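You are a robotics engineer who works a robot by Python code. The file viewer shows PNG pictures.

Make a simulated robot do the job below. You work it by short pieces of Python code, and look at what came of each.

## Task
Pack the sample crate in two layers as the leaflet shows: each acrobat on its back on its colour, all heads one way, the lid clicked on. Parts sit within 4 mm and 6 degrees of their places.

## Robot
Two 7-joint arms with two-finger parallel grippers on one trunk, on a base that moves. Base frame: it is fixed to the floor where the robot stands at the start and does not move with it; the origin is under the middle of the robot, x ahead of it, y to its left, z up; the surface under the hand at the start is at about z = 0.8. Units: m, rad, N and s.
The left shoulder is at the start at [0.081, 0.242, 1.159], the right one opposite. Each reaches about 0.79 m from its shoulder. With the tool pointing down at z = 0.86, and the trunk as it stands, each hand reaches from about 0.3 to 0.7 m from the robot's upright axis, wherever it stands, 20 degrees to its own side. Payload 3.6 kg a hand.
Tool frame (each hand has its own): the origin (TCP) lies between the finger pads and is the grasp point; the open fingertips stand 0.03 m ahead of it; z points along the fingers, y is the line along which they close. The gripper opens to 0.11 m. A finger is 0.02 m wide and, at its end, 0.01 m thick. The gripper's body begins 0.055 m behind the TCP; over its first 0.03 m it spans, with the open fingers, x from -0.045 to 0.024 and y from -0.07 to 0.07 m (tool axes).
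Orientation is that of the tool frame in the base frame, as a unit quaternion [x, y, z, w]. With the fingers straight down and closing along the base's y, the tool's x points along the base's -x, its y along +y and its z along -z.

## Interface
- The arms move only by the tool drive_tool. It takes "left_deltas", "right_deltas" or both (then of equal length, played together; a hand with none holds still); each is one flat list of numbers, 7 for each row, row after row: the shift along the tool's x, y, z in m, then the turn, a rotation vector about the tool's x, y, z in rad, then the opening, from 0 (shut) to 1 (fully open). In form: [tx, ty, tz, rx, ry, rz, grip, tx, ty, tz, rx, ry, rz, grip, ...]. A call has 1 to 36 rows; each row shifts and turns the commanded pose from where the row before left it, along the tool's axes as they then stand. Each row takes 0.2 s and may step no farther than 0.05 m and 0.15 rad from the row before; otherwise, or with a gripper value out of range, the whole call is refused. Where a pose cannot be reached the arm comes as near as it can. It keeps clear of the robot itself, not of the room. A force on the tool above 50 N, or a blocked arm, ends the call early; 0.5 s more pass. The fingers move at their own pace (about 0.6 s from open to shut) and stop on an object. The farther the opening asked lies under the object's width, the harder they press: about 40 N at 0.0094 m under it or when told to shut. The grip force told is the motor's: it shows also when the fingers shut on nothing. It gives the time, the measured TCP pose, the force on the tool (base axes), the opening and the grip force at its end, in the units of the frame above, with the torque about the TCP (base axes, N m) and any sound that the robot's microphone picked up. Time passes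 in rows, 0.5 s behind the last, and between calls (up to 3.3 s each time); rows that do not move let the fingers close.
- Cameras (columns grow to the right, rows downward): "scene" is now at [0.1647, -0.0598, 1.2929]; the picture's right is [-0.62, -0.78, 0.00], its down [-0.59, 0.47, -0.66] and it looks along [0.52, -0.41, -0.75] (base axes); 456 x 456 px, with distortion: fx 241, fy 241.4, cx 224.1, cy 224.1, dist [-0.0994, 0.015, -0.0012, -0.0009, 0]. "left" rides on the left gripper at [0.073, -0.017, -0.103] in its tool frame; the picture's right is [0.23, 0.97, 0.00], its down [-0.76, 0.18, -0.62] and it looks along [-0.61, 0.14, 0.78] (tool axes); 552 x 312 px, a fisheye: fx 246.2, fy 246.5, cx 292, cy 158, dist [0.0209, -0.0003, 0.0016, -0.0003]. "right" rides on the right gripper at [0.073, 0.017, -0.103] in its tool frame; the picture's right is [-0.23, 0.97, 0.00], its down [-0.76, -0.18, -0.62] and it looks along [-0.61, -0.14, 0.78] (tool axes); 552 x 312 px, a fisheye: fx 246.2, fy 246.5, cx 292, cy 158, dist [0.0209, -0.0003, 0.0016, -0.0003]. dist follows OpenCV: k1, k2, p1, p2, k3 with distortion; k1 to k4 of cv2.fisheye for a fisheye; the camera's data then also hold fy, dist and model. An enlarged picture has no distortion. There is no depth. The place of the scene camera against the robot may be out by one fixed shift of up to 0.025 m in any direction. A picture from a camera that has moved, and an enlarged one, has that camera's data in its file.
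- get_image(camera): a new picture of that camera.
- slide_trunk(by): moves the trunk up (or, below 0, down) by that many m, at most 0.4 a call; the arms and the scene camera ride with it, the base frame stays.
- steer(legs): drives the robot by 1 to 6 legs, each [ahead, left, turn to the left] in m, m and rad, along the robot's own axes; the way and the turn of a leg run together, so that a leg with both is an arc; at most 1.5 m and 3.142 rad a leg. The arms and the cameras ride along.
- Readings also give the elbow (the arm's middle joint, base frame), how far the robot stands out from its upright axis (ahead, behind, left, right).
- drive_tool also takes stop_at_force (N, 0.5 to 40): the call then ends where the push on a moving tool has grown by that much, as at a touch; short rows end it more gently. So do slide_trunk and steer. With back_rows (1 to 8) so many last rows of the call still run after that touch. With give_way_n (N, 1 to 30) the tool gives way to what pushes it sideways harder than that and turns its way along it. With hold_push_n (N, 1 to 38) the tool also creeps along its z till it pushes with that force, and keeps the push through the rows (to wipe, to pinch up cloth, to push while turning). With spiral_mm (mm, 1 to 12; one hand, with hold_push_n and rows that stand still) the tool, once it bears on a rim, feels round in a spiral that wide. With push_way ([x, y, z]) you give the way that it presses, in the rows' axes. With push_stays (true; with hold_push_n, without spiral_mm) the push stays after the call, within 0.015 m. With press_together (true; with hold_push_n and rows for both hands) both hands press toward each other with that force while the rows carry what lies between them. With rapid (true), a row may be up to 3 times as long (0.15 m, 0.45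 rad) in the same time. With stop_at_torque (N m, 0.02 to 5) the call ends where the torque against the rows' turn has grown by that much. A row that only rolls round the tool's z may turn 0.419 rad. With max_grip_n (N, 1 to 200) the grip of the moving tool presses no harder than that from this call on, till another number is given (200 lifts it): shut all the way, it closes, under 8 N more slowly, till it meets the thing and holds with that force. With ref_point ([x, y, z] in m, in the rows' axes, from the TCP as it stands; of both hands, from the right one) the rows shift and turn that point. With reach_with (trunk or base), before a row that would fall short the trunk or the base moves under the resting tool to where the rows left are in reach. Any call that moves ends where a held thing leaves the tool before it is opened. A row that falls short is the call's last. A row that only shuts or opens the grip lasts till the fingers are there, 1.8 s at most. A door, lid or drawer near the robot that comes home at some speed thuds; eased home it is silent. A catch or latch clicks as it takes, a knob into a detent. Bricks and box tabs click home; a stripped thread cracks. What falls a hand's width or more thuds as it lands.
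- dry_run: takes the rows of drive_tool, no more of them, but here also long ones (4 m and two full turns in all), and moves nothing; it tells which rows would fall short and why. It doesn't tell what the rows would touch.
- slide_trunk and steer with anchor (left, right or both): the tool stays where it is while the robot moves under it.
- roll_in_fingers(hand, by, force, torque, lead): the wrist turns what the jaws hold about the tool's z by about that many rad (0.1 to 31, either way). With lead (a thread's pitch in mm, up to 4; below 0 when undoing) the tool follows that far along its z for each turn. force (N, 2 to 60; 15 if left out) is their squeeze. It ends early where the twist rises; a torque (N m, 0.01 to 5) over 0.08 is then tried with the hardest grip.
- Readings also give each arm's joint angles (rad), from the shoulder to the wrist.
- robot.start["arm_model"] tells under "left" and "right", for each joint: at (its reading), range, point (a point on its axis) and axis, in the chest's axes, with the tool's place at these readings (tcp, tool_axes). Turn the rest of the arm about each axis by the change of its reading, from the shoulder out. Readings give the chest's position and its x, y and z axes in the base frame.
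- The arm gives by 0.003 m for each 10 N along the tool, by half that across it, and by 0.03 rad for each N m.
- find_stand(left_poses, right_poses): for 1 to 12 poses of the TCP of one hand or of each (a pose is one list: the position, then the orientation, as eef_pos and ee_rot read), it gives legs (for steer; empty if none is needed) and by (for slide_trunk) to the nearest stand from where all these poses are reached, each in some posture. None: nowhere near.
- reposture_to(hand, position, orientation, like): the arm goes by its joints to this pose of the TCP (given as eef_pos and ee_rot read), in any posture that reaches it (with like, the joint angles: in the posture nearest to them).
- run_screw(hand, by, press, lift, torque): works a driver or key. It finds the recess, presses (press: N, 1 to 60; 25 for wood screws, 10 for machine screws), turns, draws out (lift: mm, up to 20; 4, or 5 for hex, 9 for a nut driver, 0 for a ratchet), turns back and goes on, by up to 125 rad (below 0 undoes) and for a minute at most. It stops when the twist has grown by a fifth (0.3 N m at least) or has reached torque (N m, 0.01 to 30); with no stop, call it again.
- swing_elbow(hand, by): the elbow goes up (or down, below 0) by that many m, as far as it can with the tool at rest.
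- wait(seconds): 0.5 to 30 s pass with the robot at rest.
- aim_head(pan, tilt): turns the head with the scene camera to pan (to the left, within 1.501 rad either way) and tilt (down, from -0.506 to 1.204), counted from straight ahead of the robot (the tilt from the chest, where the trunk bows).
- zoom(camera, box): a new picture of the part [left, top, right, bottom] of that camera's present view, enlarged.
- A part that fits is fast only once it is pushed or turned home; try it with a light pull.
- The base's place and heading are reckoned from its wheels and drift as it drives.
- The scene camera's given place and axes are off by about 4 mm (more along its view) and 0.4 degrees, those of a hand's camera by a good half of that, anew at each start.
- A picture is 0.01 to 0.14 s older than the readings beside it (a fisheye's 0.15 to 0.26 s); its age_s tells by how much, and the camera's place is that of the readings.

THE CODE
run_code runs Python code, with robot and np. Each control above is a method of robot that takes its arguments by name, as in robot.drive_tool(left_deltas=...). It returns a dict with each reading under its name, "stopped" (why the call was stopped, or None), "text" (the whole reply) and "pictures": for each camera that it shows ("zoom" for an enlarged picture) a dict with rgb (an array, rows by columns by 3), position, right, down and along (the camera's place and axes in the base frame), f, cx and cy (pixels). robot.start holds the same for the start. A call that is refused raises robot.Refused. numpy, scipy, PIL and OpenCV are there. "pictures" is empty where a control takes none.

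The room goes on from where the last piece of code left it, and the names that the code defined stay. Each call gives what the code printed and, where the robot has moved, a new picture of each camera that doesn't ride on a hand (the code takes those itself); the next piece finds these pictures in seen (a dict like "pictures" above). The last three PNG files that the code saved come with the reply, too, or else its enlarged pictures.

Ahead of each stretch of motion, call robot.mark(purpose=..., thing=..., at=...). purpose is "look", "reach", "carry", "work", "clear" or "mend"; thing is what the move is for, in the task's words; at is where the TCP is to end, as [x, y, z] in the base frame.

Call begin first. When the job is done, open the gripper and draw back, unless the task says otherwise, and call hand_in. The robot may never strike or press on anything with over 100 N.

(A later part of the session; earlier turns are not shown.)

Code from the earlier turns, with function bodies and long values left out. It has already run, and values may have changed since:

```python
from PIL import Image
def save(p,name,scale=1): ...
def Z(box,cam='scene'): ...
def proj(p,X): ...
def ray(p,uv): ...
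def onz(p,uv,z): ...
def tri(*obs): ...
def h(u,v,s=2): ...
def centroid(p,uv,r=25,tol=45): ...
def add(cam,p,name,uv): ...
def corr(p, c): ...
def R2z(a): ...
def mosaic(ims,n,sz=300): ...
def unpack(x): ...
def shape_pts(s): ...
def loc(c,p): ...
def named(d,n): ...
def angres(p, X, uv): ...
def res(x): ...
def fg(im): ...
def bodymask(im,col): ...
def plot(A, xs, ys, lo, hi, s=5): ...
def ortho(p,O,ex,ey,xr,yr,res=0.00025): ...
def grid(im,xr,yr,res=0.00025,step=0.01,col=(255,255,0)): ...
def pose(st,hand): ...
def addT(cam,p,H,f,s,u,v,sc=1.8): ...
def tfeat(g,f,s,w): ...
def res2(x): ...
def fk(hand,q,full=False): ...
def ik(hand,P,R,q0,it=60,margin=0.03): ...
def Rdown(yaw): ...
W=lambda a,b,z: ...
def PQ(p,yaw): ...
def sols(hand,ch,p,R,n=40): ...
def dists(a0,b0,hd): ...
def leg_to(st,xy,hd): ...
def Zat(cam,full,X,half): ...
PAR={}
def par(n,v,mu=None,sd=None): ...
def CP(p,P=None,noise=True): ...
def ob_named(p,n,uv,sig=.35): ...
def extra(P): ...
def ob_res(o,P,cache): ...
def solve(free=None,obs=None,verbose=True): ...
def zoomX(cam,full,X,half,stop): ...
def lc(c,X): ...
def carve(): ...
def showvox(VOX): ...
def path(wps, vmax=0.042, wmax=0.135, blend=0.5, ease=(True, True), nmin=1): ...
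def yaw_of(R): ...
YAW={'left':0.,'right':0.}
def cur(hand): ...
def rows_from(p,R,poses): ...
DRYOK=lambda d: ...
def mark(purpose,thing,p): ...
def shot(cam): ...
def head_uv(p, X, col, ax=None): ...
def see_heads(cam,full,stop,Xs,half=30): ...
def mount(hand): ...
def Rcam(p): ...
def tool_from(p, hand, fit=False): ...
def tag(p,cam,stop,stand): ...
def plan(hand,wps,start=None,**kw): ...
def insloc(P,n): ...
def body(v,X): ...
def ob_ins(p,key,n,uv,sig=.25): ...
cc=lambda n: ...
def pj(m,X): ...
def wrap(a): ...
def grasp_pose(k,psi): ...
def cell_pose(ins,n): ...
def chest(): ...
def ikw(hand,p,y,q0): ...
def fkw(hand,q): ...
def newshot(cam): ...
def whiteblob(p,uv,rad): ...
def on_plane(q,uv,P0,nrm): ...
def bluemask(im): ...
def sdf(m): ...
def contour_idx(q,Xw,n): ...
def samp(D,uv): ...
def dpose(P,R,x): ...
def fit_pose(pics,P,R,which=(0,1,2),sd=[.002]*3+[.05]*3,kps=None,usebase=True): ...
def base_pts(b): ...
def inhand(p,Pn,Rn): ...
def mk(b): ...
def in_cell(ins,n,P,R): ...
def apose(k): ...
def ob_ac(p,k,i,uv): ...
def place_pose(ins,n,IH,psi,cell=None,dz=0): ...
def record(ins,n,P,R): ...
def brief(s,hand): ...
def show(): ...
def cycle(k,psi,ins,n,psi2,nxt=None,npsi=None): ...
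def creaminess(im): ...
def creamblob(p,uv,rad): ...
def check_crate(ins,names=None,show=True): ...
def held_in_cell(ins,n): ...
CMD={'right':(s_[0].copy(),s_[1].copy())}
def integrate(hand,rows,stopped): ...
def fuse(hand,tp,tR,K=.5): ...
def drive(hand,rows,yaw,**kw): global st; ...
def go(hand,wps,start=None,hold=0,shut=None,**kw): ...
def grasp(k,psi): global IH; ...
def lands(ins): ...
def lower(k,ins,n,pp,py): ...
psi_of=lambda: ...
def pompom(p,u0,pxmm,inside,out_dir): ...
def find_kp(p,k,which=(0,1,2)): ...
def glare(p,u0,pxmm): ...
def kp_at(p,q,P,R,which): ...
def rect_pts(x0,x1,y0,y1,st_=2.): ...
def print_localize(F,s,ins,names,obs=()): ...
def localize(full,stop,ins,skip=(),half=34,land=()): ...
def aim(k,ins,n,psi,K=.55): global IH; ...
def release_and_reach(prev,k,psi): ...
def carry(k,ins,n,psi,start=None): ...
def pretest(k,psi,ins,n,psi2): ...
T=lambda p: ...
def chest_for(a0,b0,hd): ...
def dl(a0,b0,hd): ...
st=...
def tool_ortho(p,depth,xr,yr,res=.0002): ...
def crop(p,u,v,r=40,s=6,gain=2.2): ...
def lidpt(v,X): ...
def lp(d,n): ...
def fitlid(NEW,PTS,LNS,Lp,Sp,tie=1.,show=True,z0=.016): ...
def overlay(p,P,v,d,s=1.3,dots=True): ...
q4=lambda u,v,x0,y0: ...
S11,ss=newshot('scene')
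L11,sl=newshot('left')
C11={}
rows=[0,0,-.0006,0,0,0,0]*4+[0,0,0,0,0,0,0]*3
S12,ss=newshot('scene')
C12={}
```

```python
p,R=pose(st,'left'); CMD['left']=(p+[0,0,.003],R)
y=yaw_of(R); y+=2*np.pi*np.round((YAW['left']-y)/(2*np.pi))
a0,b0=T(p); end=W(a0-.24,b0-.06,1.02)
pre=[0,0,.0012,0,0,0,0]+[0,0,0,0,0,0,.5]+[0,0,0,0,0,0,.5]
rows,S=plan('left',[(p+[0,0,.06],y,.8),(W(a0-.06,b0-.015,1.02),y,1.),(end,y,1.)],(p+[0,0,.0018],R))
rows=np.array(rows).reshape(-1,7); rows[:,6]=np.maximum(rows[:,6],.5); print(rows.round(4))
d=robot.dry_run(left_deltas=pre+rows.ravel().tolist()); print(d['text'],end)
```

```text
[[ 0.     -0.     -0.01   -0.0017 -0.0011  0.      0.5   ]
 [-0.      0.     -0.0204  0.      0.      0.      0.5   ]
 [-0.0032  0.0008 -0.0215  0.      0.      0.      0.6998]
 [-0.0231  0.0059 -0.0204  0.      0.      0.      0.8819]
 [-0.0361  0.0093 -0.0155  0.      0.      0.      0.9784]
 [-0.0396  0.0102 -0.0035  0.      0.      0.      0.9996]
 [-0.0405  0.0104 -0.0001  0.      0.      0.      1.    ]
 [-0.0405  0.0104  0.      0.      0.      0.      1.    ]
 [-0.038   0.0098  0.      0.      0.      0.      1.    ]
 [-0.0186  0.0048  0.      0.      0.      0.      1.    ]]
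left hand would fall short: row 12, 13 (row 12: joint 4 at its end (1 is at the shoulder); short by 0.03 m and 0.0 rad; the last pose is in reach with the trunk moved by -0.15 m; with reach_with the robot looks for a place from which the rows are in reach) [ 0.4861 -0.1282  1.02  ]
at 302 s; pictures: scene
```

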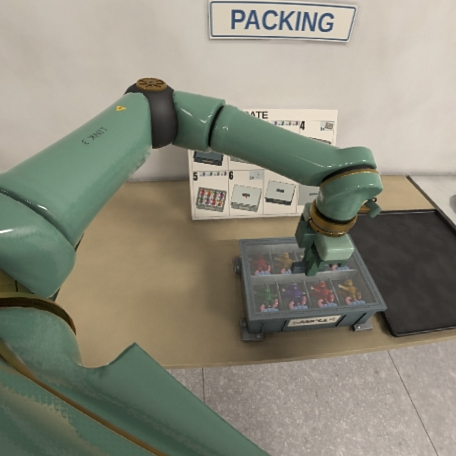

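```python
for da,db,z in [(-.22,-.02,1.0),(-.21,0,1.0),(-.19,0,1.0),(-.17,0,1.0)]:
    end=W(a0+da,b0+db,z)
    rows,S=plan('left',[(p+[0,0,.05],y,.8),(W(a0-.06,b0+db/4,z),y,1.),(end,y,1.)],(p+[0,0,.0018],R))
    rows=np.array(rows).reshape(-1,7); rows[:,6]=np.maximum(rows[:,6],.5); rows[:,3:6]=0
    d=robot.dry_run(left_deltas=pre+rows.ravel().tolist()); print(d['text'][:120],end)
    if DRYOK(d): break
else: raise RuntimeError
mark('clear','lid',end)
drive('left',pre+rows.ravel().tolist(),y)
S13,ss=newshot('scene'); L13,sl=newshot('left')
save(Z([228,215,398,385]),'a.png',2.5); save(L13,'l.png',2)
```

```text
left hand would fall short: row 13 (row 13: joint 4 at its end (1 is at the shoulder); short by 0.006 m and 0.0 rad; the [ 0.515  -0.1624  1.    ]
every row is in reach [ 0.5294 -0.1795  1.    ]
t=305.5 left [ 0.5281 -0.18    0.9967] psi 89.6 F [-0.4, 0.5, 0.3] w 0.1078 gf 0.0 q [2.047, 1.122, -1.78, 2.452, -2.014, 1.829, -0.159] elbow z 1.2015
at 305 s; pictures: scene, a.png, l.png
```

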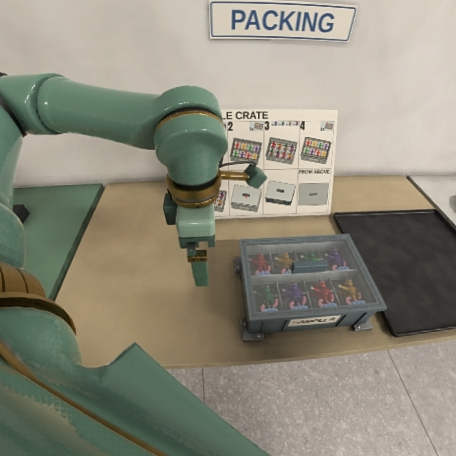

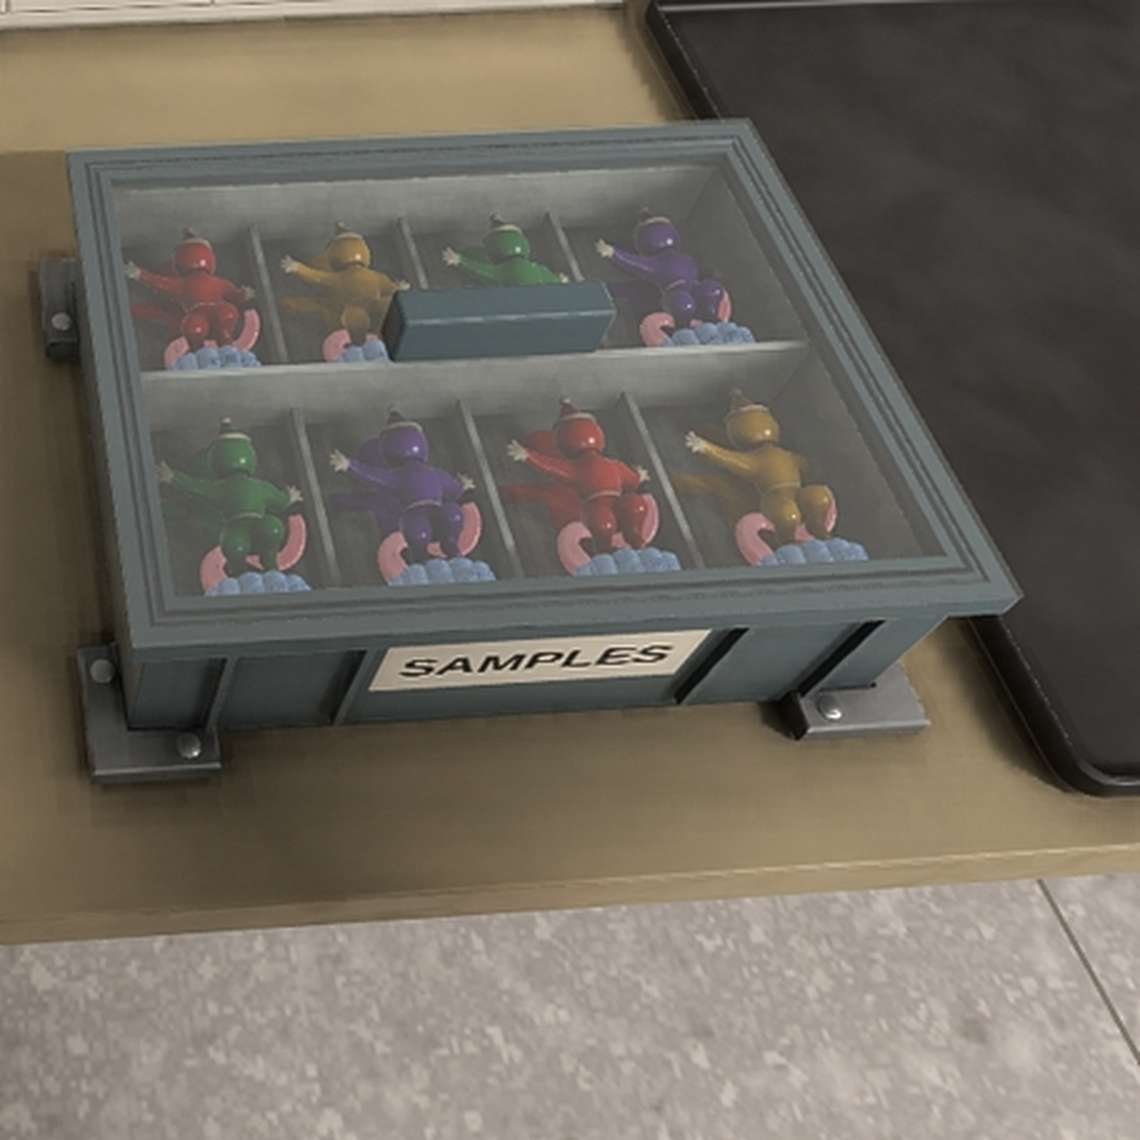

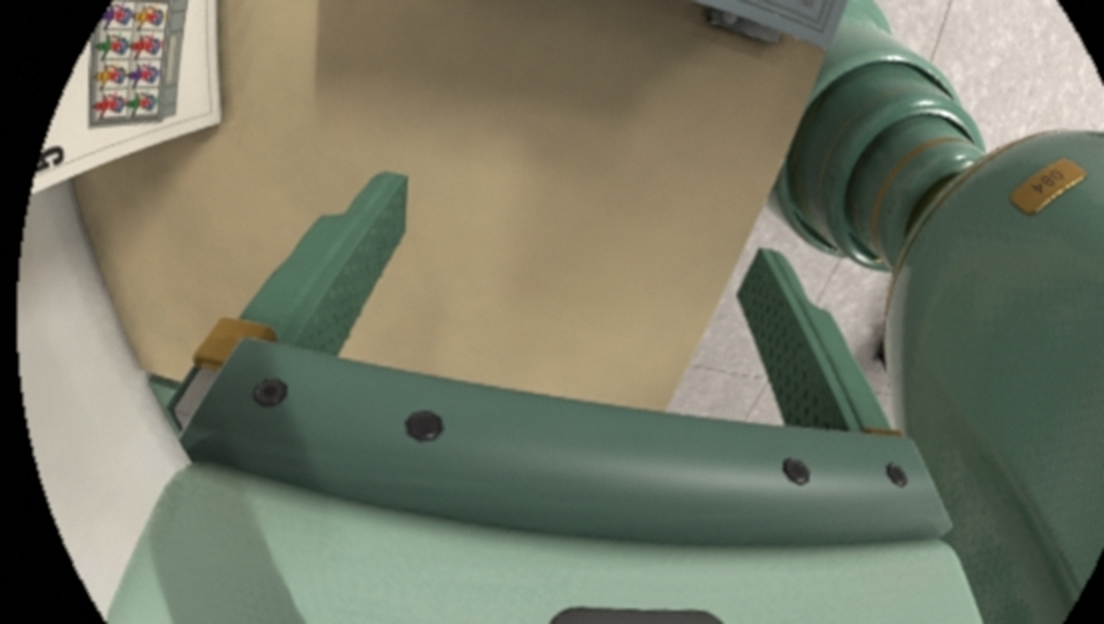

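```python
C13={k:zoomX('scene',S13,named(PAR,'cr_'+k)+W(.0075,-.0058,0),14,ss) for k in ('BL','BR','FL','FR')}
Image.fromarray(mosaic([C13[k]['rgb'] for k in('BL','BR','FL','FR')],2,600)).save('b.png')
save(Z([215,100,340,225]),'a.png',2.5)
```

```text
at 305 s; pictures: b.png, a.png
```

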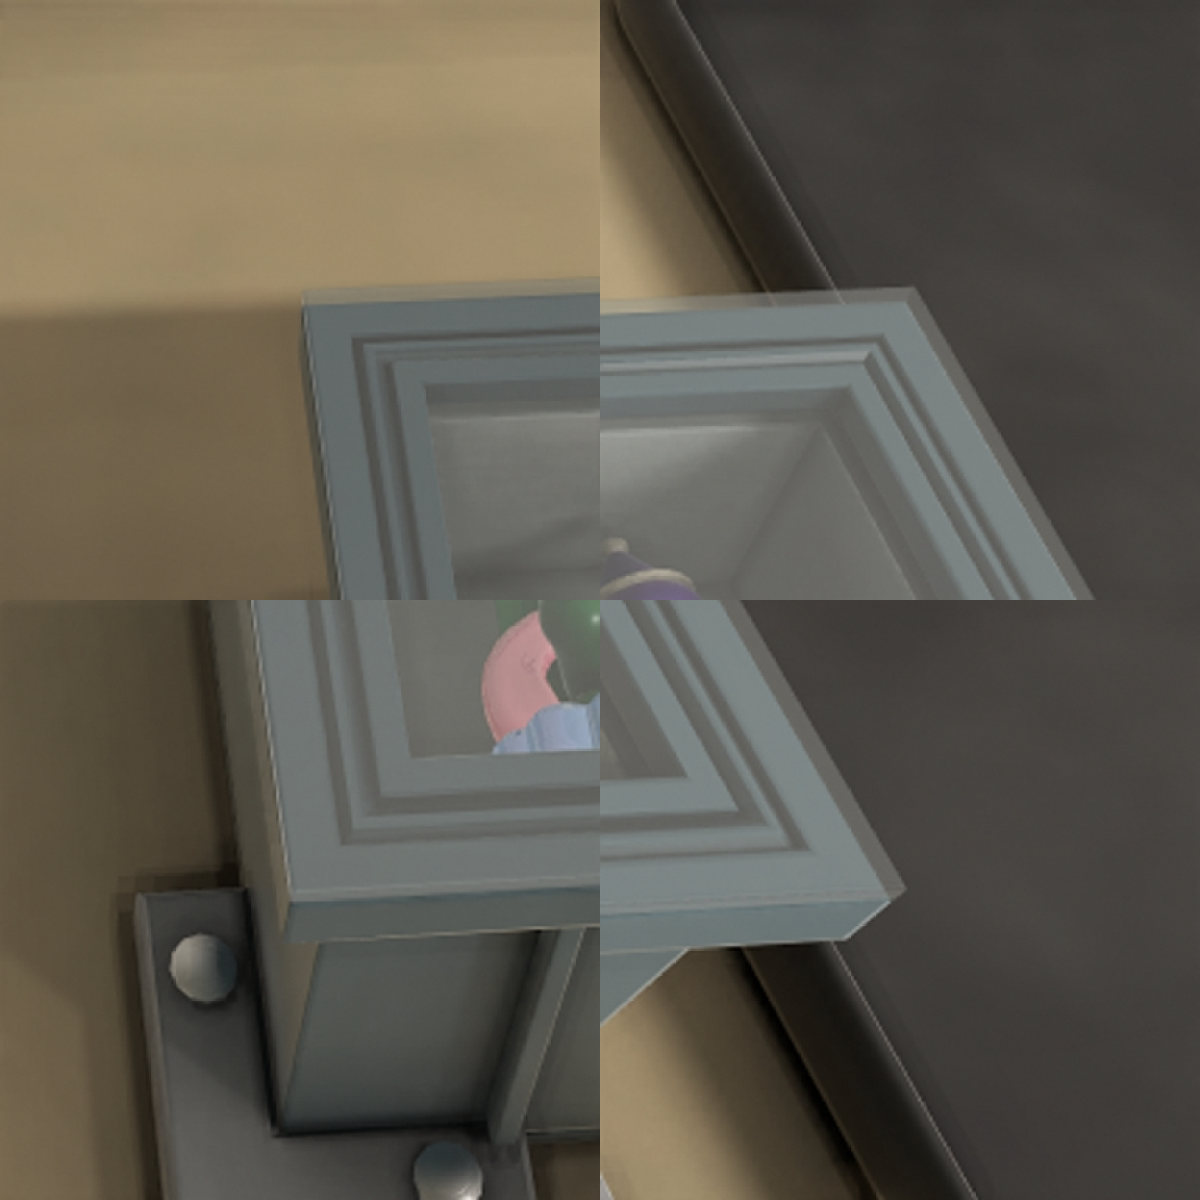

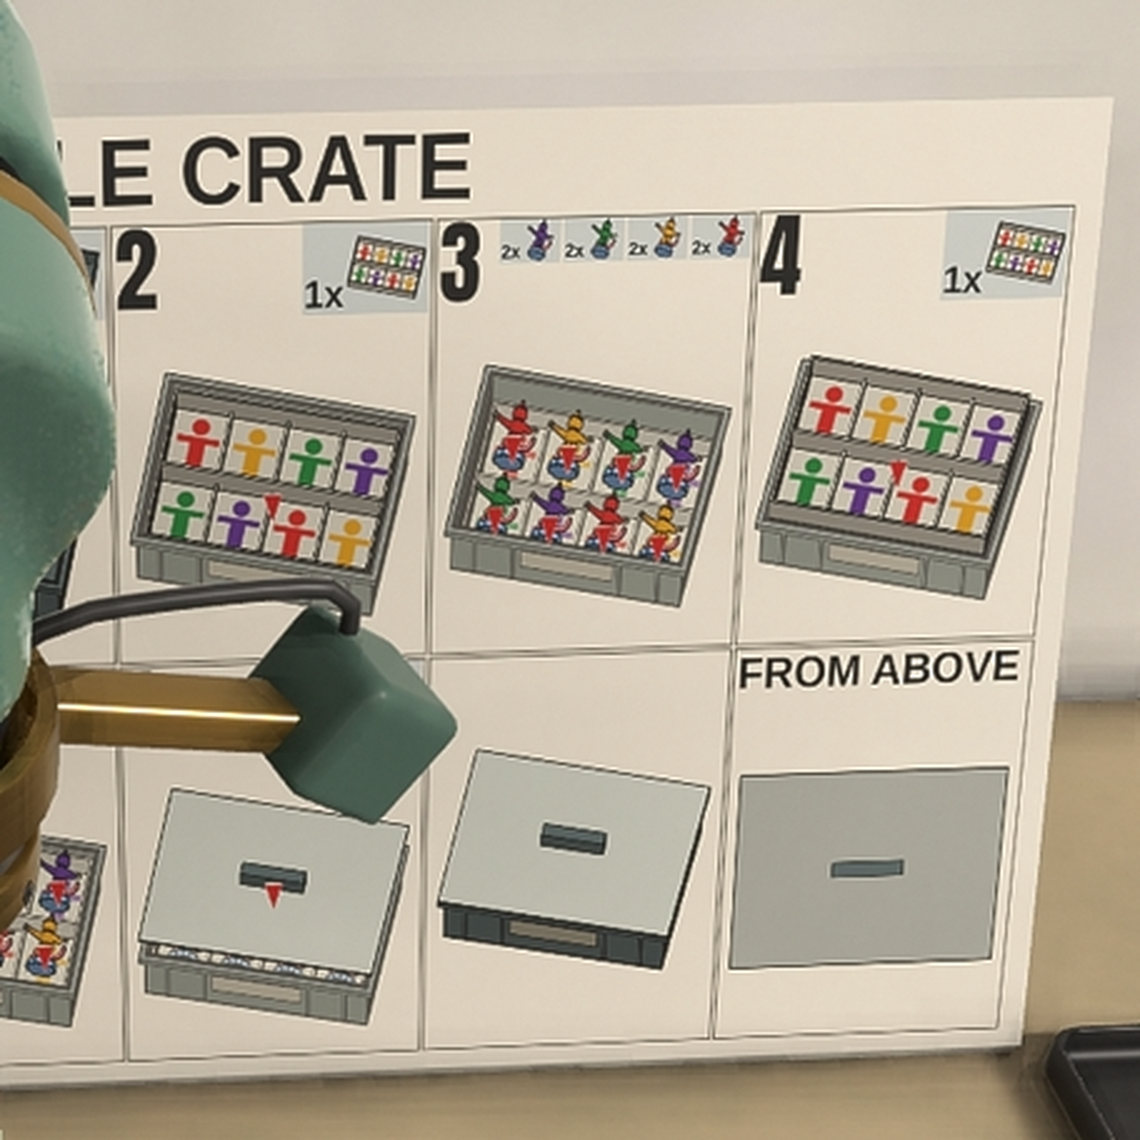

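Request:
hand_in()

```text
Handed in.
```

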